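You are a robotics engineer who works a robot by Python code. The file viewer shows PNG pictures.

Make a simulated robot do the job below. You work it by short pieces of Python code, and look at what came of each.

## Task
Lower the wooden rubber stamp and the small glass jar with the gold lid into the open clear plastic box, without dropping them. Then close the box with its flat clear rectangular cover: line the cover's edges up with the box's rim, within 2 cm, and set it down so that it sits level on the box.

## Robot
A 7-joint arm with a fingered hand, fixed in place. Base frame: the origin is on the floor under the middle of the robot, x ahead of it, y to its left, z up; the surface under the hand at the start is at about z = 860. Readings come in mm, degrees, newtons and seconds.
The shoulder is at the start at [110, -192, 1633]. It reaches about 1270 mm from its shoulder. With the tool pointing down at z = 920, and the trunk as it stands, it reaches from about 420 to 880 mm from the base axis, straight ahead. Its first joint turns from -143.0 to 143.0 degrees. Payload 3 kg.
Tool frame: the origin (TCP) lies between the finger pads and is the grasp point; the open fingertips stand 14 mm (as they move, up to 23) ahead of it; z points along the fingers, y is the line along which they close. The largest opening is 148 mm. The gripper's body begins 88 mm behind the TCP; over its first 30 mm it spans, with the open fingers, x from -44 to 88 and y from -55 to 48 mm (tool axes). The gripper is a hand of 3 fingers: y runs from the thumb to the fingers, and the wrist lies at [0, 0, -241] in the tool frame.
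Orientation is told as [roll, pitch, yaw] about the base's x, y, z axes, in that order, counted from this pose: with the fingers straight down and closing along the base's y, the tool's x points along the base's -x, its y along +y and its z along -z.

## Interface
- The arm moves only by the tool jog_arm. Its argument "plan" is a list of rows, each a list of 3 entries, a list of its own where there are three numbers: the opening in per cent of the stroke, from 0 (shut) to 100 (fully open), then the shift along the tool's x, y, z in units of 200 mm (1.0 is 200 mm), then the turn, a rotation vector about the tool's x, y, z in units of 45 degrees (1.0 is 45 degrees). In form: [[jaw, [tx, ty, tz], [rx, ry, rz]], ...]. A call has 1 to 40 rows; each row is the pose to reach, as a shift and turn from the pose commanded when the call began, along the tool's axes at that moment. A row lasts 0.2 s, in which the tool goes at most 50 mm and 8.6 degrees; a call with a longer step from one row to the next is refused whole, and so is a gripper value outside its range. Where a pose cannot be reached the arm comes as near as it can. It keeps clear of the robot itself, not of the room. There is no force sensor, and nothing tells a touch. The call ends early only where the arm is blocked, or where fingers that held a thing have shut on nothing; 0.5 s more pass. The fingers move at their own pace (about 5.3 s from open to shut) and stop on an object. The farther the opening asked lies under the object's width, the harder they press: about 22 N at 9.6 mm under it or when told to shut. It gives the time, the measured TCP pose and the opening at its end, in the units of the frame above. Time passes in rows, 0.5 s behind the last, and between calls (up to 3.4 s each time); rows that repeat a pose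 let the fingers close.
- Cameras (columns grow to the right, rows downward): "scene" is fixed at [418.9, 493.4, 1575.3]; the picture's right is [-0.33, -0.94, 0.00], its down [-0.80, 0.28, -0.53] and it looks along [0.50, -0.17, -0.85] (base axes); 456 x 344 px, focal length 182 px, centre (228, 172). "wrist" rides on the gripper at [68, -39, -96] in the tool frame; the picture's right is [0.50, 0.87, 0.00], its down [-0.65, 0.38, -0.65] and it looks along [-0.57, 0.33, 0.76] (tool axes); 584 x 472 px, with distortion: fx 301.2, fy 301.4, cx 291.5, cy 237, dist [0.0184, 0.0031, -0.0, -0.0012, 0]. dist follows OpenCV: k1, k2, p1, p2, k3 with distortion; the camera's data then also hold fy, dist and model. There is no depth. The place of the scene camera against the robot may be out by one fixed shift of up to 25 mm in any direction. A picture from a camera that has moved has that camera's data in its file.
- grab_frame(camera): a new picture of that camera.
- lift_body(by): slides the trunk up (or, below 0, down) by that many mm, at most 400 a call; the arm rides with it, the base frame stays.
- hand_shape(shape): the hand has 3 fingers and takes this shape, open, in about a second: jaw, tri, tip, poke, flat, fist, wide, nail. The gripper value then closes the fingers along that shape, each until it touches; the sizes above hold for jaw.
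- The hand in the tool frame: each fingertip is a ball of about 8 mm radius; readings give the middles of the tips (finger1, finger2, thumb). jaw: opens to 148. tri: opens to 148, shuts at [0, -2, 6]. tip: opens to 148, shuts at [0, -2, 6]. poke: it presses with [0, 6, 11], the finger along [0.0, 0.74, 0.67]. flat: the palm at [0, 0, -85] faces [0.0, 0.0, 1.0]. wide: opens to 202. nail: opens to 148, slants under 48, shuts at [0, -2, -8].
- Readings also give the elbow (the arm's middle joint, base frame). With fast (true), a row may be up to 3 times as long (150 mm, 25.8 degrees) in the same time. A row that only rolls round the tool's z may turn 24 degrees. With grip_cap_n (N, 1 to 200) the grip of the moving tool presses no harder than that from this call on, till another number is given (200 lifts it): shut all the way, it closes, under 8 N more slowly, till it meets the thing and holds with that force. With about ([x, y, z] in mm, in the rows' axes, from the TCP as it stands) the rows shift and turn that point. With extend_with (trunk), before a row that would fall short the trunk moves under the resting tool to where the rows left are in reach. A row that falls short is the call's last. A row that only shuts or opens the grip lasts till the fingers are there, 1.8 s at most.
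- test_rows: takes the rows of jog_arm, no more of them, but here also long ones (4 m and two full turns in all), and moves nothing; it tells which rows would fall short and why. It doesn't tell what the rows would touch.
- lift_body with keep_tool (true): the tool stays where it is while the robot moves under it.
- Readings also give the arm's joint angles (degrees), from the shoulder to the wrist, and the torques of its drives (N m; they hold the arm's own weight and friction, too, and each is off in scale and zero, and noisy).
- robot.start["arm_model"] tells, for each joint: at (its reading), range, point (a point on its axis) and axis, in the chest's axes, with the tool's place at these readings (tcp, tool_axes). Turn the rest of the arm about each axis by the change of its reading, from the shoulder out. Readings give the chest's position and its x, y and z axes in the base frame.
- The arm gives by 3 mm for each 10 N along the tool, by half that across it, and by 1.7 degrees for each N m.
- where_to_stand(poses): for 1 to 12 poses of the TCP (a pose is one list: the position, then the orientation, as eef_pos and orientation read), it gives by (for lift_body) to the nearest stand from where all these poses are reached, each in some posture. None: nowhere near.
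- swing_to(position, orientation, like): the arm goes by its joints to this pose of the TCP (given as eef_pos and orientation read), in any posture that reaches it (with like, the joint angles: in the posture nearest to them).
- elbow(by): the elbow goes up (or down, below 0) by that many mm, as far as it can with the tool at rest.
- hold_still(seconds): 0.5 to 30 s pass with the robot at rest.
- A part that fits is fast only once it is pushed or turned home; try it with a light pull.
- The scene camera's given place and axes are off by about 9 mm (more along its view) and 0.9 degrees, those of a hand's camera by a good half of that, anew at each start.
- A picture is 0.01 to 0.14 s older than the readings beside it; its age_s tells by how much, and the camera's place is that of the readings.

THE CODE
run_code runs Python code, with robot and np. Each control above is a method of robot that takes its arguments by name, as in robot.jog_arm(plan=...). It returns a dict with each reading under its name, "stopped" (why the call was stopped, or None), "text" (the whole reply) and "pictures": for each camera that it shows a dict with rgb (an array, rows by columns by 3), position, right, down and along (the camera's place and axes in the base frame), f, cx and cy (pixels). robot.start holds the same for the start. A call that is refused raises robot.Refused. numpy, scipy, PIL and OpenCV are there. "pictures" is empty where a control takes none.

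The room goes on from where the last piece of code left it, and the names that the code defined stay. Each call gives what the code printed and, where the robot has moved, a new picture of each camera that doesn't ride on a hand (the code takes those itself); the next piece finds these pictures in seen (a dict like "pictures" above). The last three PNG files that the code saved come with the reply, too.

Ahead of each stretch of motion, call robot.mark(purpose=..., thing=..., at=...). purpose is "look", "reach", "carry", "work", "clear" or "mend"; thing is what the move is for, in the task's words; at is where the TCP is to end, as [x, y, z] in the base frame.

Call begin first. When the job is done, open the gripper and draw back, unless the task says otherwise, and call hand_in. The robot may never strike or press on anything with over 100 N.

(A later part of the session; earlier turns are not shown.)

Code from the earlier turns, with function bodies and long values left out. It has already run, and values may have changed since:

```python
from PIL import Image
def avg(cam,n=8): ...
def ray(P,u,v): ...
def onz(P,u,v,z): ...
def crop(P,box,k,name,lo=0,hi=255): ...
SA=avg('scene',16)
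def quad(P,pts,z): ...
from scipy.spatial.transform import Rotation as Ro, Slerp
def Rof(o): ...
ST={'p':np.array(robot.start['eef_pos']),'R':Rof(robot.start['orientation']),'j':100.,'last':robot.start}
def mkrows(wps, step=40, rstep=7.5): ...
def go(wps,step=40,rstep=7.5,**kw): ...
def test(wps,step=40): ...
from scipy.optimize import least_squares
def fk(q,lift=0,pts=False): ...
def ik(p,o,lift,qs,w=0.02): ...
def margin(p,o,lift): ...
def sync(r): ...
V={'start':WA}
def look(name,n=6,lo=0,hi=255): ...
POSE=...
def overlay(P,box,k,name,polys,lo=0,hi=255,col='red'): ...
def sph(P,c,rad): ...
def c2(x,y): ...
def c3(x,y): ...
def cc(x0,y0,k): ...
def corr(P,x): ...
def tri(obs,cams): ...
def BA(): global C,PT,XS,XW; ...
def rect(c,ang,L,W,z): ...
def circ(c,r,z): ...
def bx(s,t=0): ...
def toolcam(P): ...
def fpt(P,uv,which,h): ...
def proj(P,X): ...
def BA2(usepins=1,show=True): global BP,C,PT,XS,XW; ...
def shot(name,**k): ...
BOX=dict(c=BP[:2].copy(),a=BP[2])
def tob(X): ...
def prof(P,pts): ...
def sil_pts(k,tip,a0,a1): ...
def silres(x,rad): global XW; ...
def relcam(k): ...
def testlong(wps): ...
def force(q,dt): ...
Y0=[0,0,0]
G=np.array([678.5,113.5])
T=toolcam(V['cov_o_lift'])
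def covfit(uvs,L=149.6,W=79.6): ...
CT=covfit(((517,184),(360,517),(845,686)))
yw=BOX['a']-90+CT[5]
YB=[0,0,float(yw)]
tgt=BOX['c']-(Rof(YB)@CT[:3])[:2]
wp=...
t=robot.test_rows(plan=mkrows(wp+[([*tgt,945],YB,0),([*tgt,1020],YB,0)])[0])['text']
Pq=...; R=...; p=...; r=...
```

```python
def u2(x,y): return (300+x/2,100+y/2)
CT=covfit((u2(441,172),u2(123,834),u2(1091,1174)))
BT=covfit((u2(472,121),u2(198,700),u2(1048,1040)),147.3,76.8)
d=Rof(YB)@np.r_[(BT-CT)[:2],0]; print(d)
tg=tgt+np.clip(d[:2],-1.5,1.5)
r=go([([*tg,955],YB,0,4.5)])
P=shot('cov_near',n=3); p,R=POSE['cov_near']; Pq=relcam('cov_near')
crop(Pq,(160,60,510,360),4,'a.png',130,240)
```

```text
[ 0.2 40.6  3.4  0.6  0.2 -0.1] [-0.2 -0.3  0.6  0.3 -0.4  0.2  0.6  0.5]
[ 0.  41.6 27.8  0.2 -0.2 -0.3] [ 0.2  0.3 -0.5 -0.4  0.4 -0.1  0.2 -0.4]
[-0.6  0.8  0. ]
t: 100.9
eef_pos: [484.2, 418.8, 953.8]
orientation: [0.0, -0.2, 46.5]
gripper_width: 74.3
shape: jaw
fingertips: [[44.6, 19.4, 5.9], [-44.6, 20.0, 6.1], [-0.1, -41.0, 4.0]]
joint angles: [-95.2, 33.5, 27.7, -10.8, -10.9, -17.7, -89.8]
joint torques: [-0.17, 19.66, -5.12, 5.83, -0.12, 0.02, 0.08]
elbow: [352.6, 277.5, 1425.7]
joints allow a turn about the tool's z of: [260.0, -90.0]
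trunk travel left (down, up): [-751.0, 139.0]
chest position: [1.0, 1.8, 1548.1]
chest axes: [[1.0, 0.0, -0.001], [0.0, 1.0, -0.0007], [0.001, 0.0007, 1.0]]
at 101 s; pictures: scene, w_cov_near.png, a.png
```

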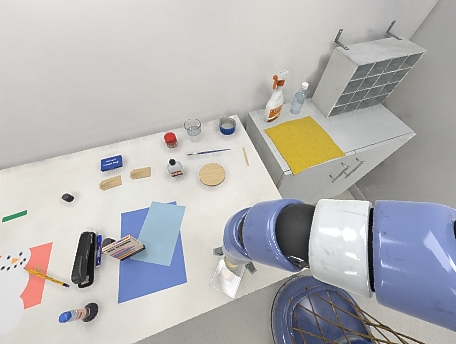

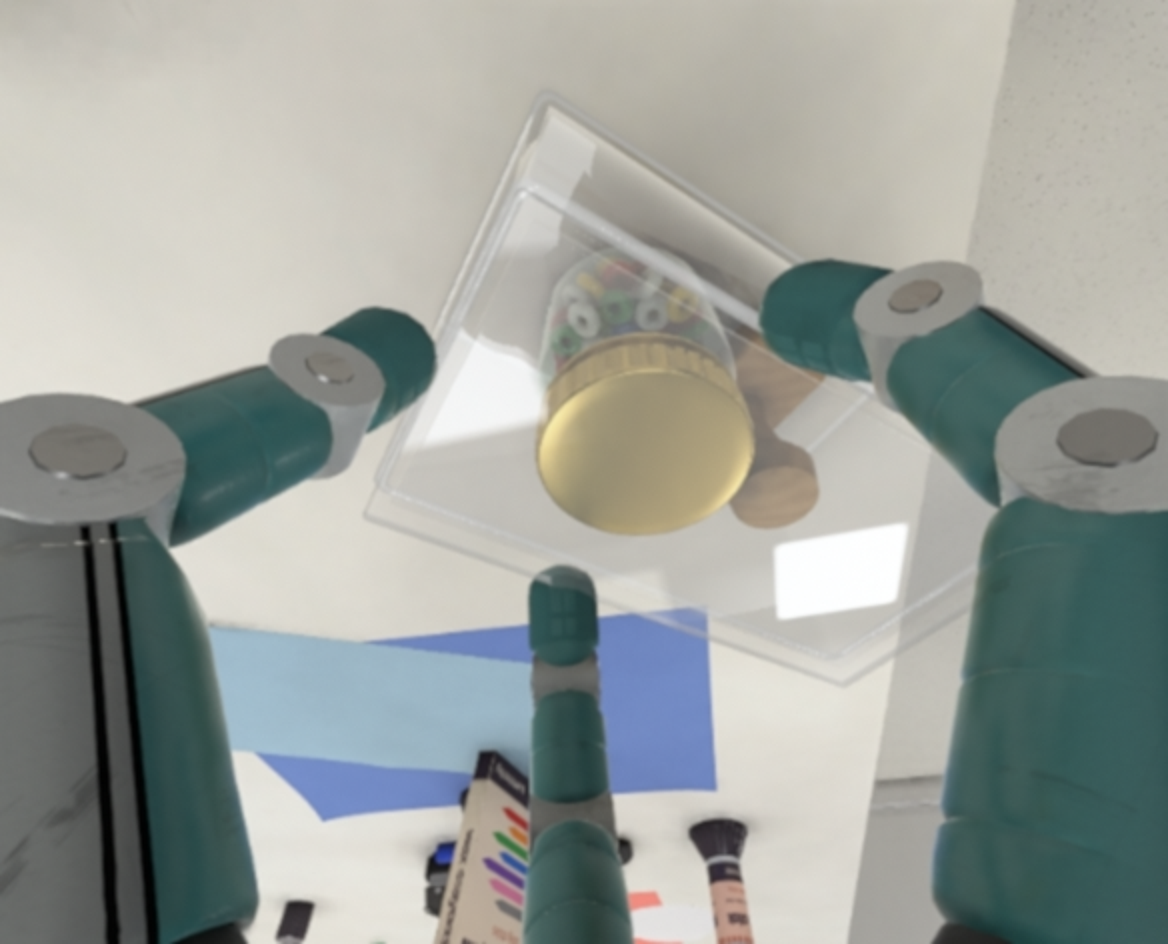

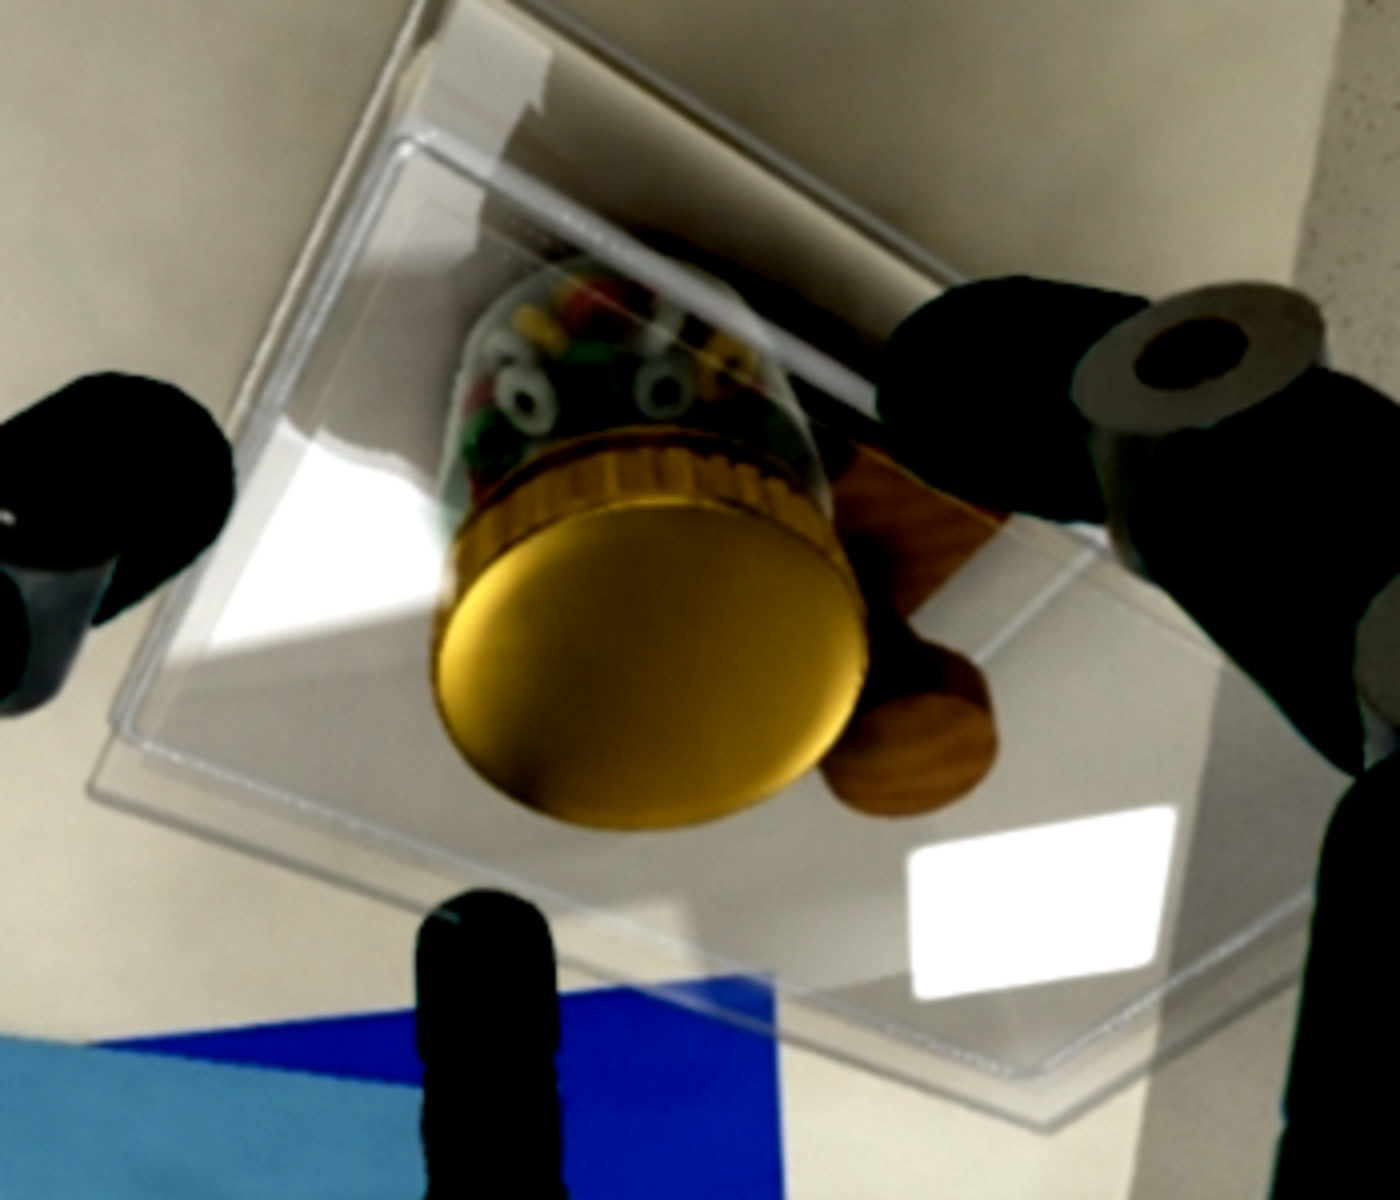

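```python
def u3(x,y): return (320+x/2,120+y/2)
BT=covfit((u3(403,126),u3(120,738),u3(1028,1082)),147.3,76.8)
CT=covfit((u3(401,132),u3(84,795),u3(1049,1135)))
d=np.clip((BT-CT)[:2],-1.5,1.5); print(d)
tg=tg+(Rof(YB)@np.r_[d[0],d[1]-3.0,0])[:2]
r=go([([*tg,950.5],YB,0,2)],grip_cap_n=6.5)
P=shot('cov_near2',n=3); p,R=POSE['cov_near2']; Pq=relcam('cov_near2')
crop(Pq,(160,60,510,360),4,'a.png',130,240)
```

```text
[-0.9 40.3 13.4 -0.2 -0.6 -0.4] [ 0.6  1.  -1.7 -1.2  1.2 -0.5 -0.2 -1.3]
[-0.  40.6  3.6  0.6 -0.  -0.1] [-0.   0.  -0.  -0.1  0.1  0.   0.6 -0.1]
[-0.9 -0.3]
t: 102.2
eef_pos: [487.4, 416.4, 951.7]
orientation: [0.1, 0.0, 46.5]
gripper_width: 82.1
shape: jaw
fingertips: [[45.8, 22.5, 5.7], [-45.7, 21.7, 5.6], [0.2, -47.9, 6.2]]
joint angles: [-94.2, 33.3, 27.2, -10.7, -9.9, -17.8, -90.3]
joint torques: [0.87, 17.15, -4.61, 3.34, -0.08, 0.64, -0.03]
elbow: [356.9, 277.8, 1419.8]
joints allow a turn about the tool's z of: [260.0, -90.0]
trunk travel left (down, up): [-751.0, 139.0]
chest position: [0.9, 1.8, 1548.2]
chest axes: [[1.0, 0.0, -0.0009], [0.0, 1.0, -0.0007], [0.0009, 0.0007, 1.0]]
at 103 s; pictures: scene, w_cov_near2.png, a.png
```

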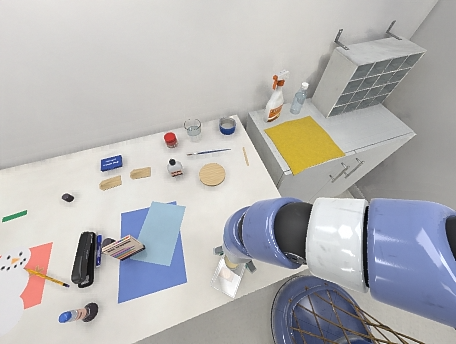

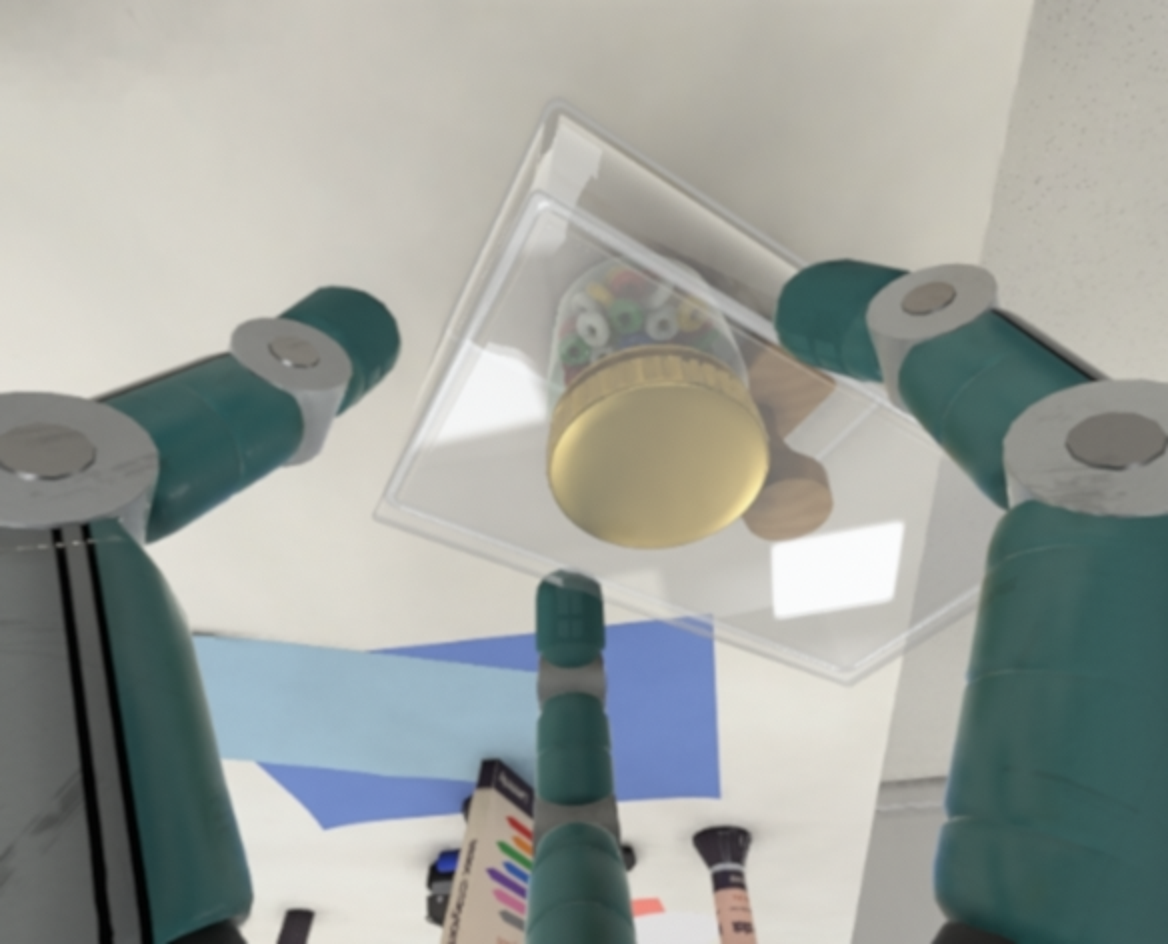

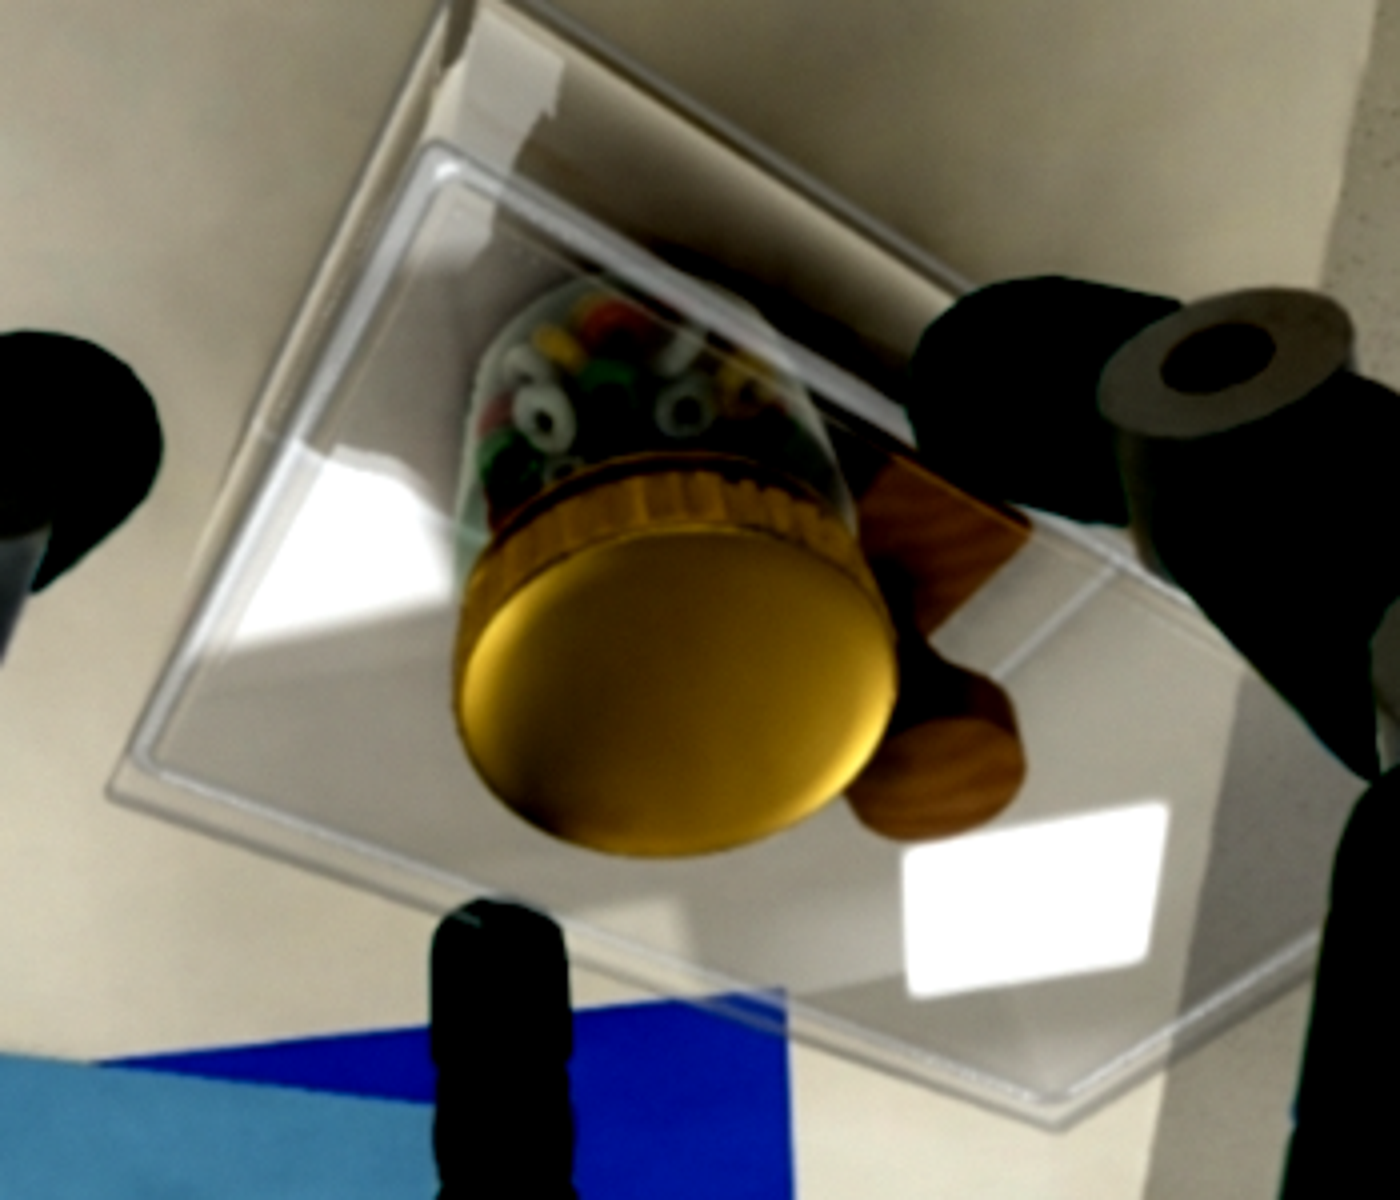

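```python
BT=covfit((u3(438,158),u3(138,765),u3(1052,1103)),147.3,76.8)
CT=covfit((u3(430,138),u3(103,796),u3(1060,1134)))
d=np.clip((BT-CT)[:2],-1.2,1.2); print(d)
tg=tg+(Rof(YB)@np.r_[d[0],d[1],0])[:2]
r=go([([*tg,945.8],YB,0,1.3)])
P=shot('cov_set',n=3); p,R=POSE['cov_set']; Pq=relcam('cov_set')
crop(Pq,(160,60,510,360),4,'a.png',130,240)
print(force(r['joint angles'],np.array(r['joint torques'][:6])-[0,19.3,-5.2,5.5,0,0]))
```

```text
[-0.5 43.5  9.8  0.1 -0.2 -0.4] [ 0.2  0.3 -0.5 -0.4  0.4 -0.1  0.1 -0.5]
[ 0.6 42.6  3.8  0.7  0.1 -0. ] [-0.1 -0.1  0.2  0.1 -0.1  0.1  0.7  0.1]
[-1.1  0.9]
t: 106.2
eef_pos: [487.1, 418.2, 948.3]
orientation: [0.2, 0.0, 46.5]
gripper_width: 82.4
shape: jaw
fingertips: [[46.9, 21.9, 4.9], [-44.0, 22.2, 5.9], [0.2, -47.9, 6.2]]
joint angles: [-94.4, 32.7, 26.9, -10.2, -7.9, -18.1, -91.0]
joint torques: [-0.01, 15.69, -5.64, 2.57, 0.28, 1.63, 0.08]
elbow: [354.5, 277.7, 1415.2]
joints allow a turn about the tool's z of: [260.0, -90.0]
trunk travel left (down, up): [-751.0, 139.0]
chest position: [1.5, -0.4, 1549.6]
chest axes: [[1.0, 0.0, -0.0007], [0.0, 1.0, -0.0003], [0.0007, 0.0003, 1.0]]
(array([-0.7, -2.2,  7. ]), array([-0.2, -2.7,  0. ,  3. ,  0. , -0.1]))
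at 107 s; pictures: scene, w_cov_set.png, a.png
```

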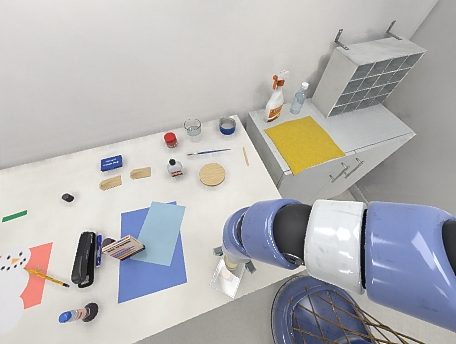

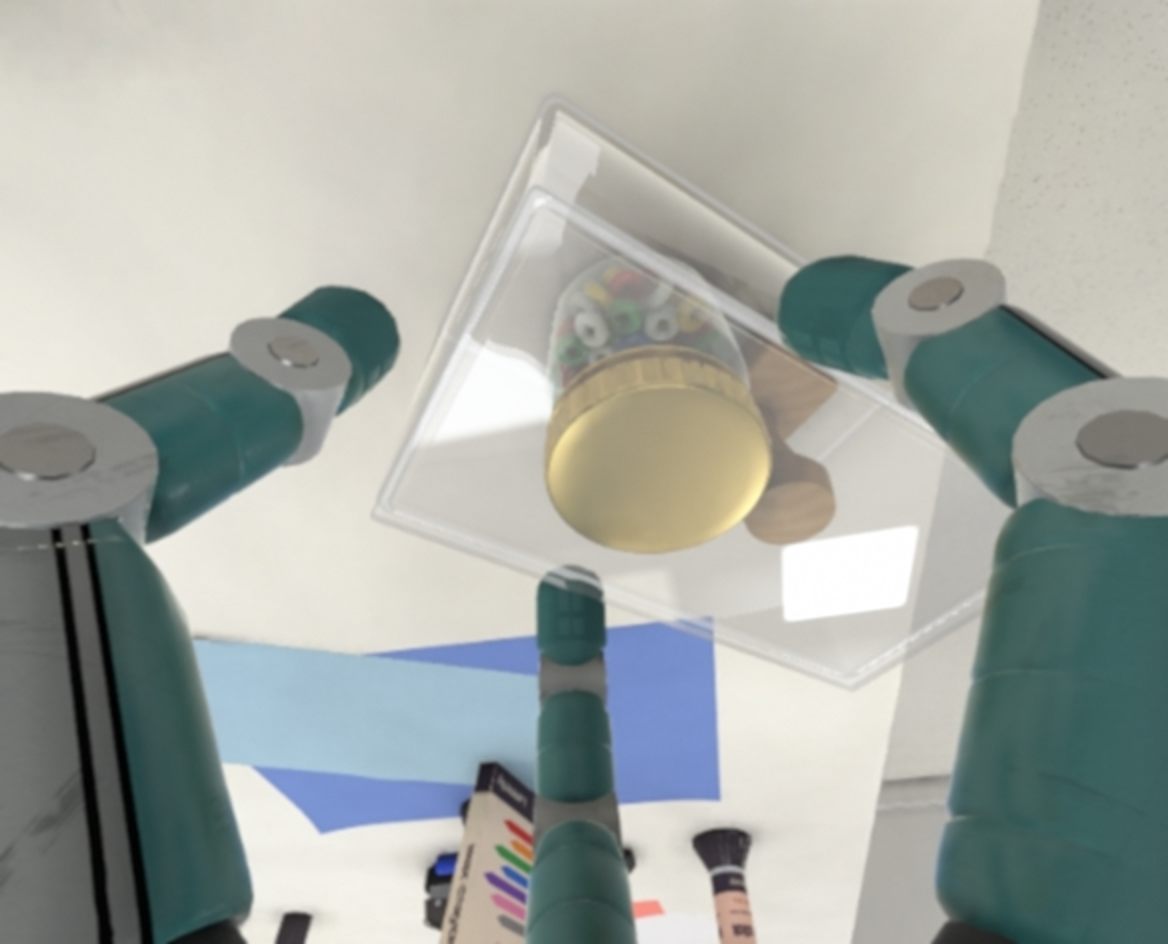

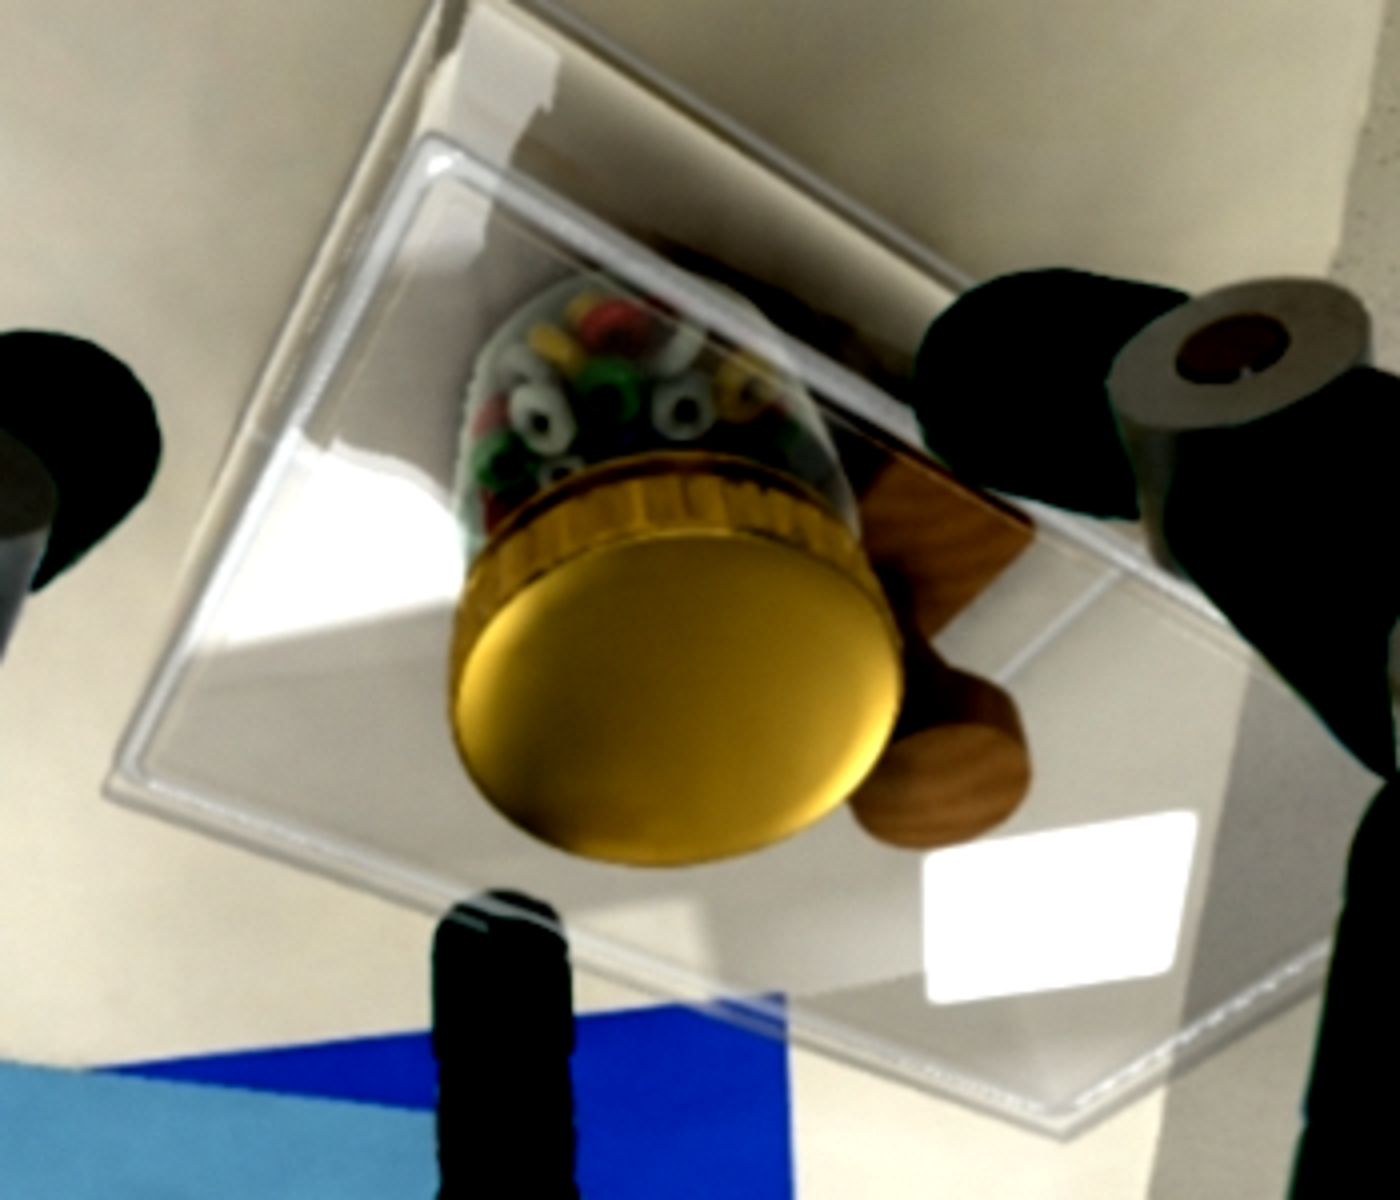

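```python
tg2=tg+(Rof(YB)@np.r_[0,-2.5,0])[:2]
robot.mark(purpose='clear',thing='flat clear rectangular cover',at=[600,330,1030])
ST['j']=73
r=go([([*tg2,947.5],YB,73,1.6),([*tg2,947.5],YB,73)])
P=shot('cov_rel',n=3); p,R=POSE['cov_rel']; Pq=relcam('cov_rel')
crop(Pq,(160,60,560,360),4,'a.png',130,240)
```

```text
t: 108.7
eef_pos: [490.7, 417.2, 946.6]
orientation: [0.0, -0.1, 46.5]
gripper_width: 108.4
shape: jaw
fingertips: [[54.6, 30.6, 6.3], [-53.1, 30.4, 6.3], [0.4, -62.1, 5.5]]
joint angles: [-94.4, 32.8, 27.0, -10.3, -8.3, -18.0, -91.0]
joint torques: [-0.33, 18.77, -4.73, 3.67, -0.07, 0.01, 0.11]
elbow: [356.2, 277.3, 1414.5]
joints allow a turn about the tool's z of: [260.0, -90.0]
trunk travel left (down, up): [-751.0, 139.0]
chest position: [1.9, 0.9, 1548.8]
chest axes: [[1.0, 0.0, -0.001], [0.0, 1.0, -0.0007], [0.001, 0.0007, 1.0]]
at 109 s; pictures: scene, w_cov_rel.png, a.png
```

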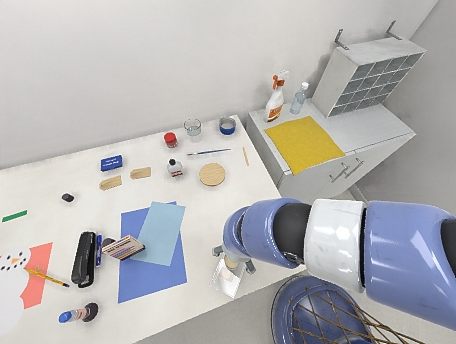

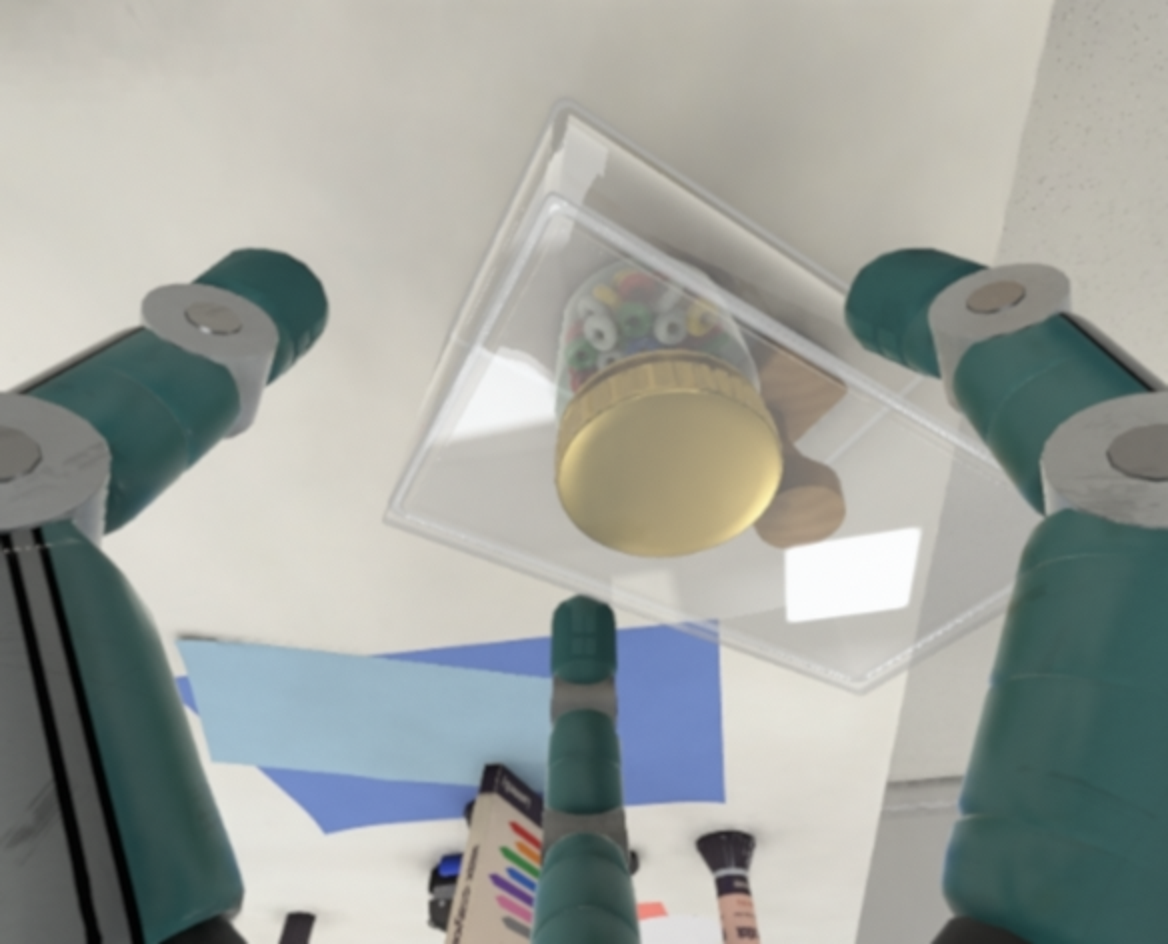

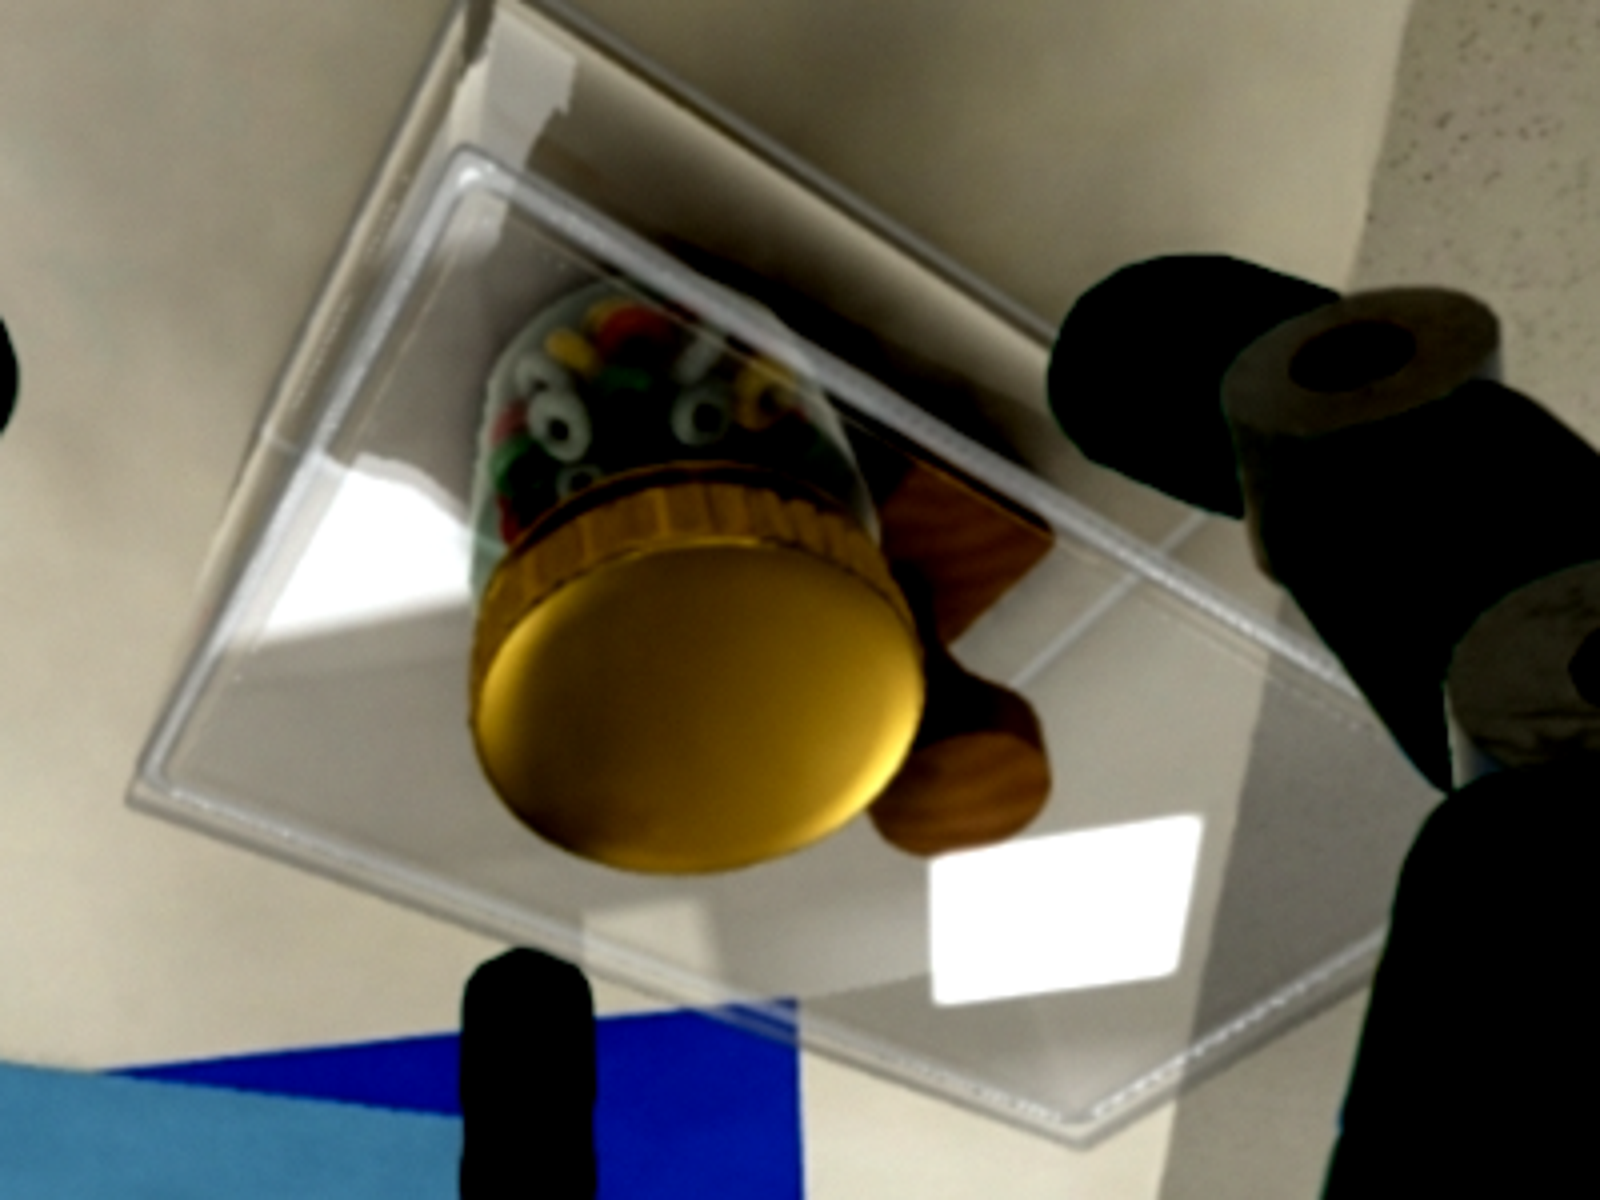

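```python
BT=covfit((u3(466,165),u3(153,790),u3(1082,1126)),147.3,76.8)
CT=covfit((u3(462,140),u3(123,801),u3(1088,1147)))
print('cover - rim',CT-BT)
wp=[([*tg2,975],YB,79,14),([515,400,1020],YB,88,25),([600,360,1060],YB,100,25)]
t=robot.test_rows(plan=mkrows(wp)[0])['text']; print(t)
if t.startswith('every') and np.abs((CT-BT)[:2]).max()<3:
    robot.mark(purpose='clear',thing='flat clear rectangular cover',at=[600,360,1060])
    r=go(wp); P=shot('end',n=3)
    SE=avg('scene',8)
    a=crop(SA,(195,180,295,305),6,'a.png',100,255); b=crop(SE,(195,180,295,305),6,'b.png',100,255)
    im=Image.new('RGB',(1200,750)); im.paste(a,(0,0)); im.paste(b,(600,0)); im.save('a.png')
    crop(SE,(0,0,456,344),3,'b.png')
```

```text
[ 1.5 45.5  5.6  0.1 -0.7 -0.6] [ 0.5  0.8 -1.4 -1.   0.9 -0.4  0.1 -1.3]
[ 2.5 44.6  1.7  0.1  0.5 -0.2] [-0.3 -0.6  0.9  0.6 -0.7  0.3  0.1  0.9]
cover - rim [ 0.9 -0.8 -4.   0.   1.1  0.3]
every row is in reach
fingertips at the last pose, as now bent (base frame): [[540.0, 341.0, 1054.0], [614.0, 419.0, 1054.0], [644.0, 316.0, 1054.0]]
t: 111.2
eef_pos: [599.6, 358.4, 1059.6]
orientation: [0.2, 0.0, 46.5]
gripper_width: 147.7
shape: jaw
fingertips: [[71.0, 41.3, 5.8], [-70.4, 40.4, 6.4], [0.0, -82.0, 6.2]]
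joint angles: [-96.5, 33.7, 33.7, -4.9, -10.5, -25.0, -104.2]
joint torques: [-0.04, 16.91, -6.14, 4.42, 0.06, 0.33, 0.06]
elbow: [397.7, 231.1, 1460.4]
joints allow a turn about the tool's z of: [270.0, -70.0]
trunk travel left (down, up): [-751.0, 139.0]
chest position: [2.6, 0.2, 1547.2]
chest axes: [[1.0, -0.0001, -0.0012], [0.0001, 1.0, -0.0005], [0.0012, 0.0005, 1.0]]
at 111 s; pictures: scene, w_end.png, a.png, b.png
```

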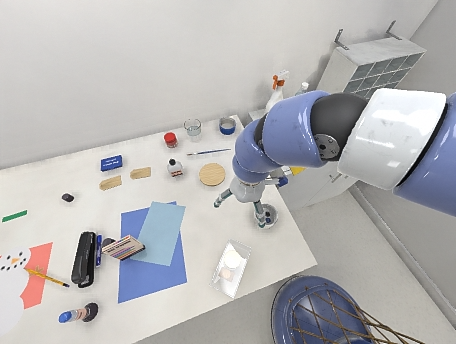

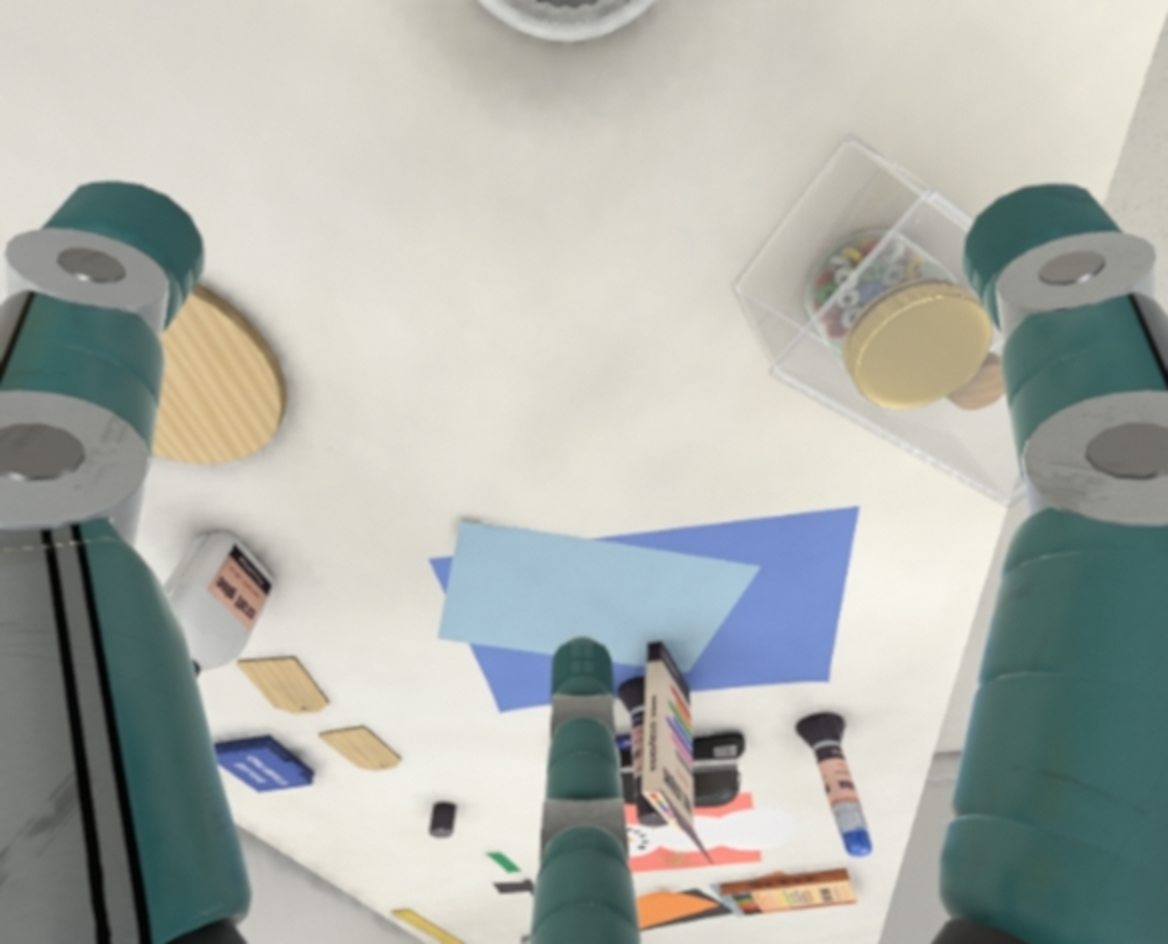

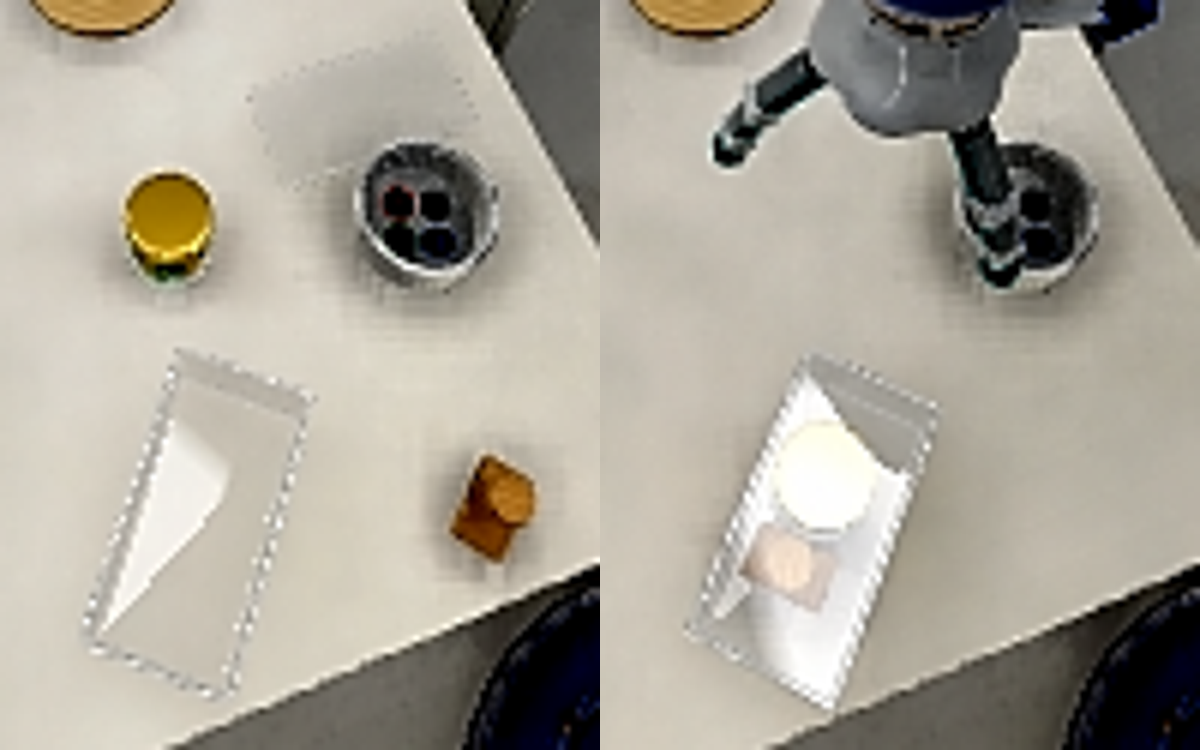

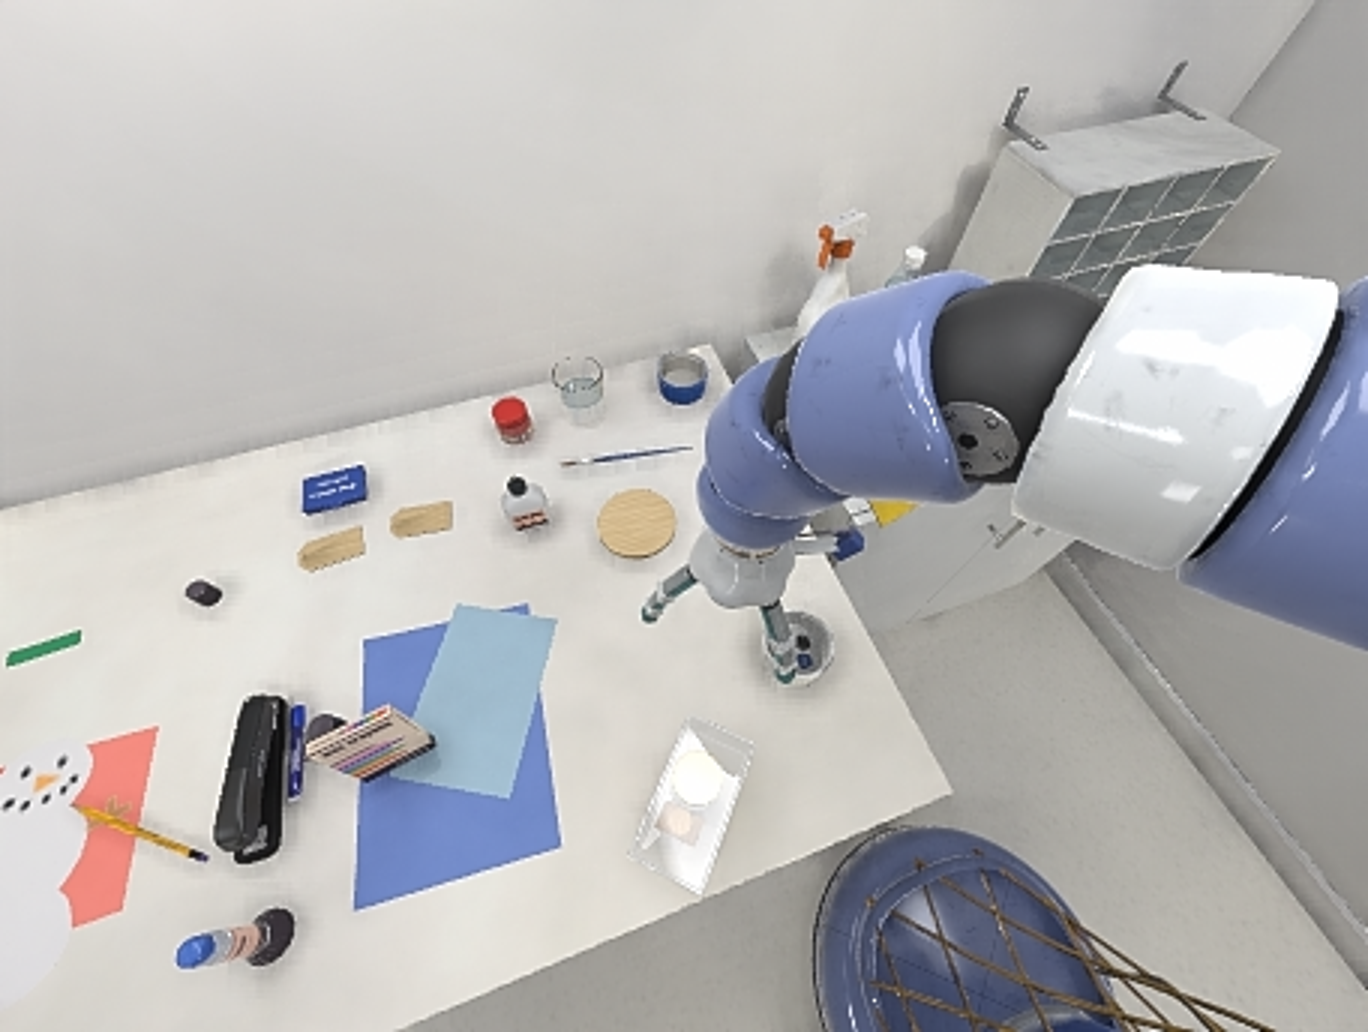

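Request:
hand_in()

```text
Handed in.
```

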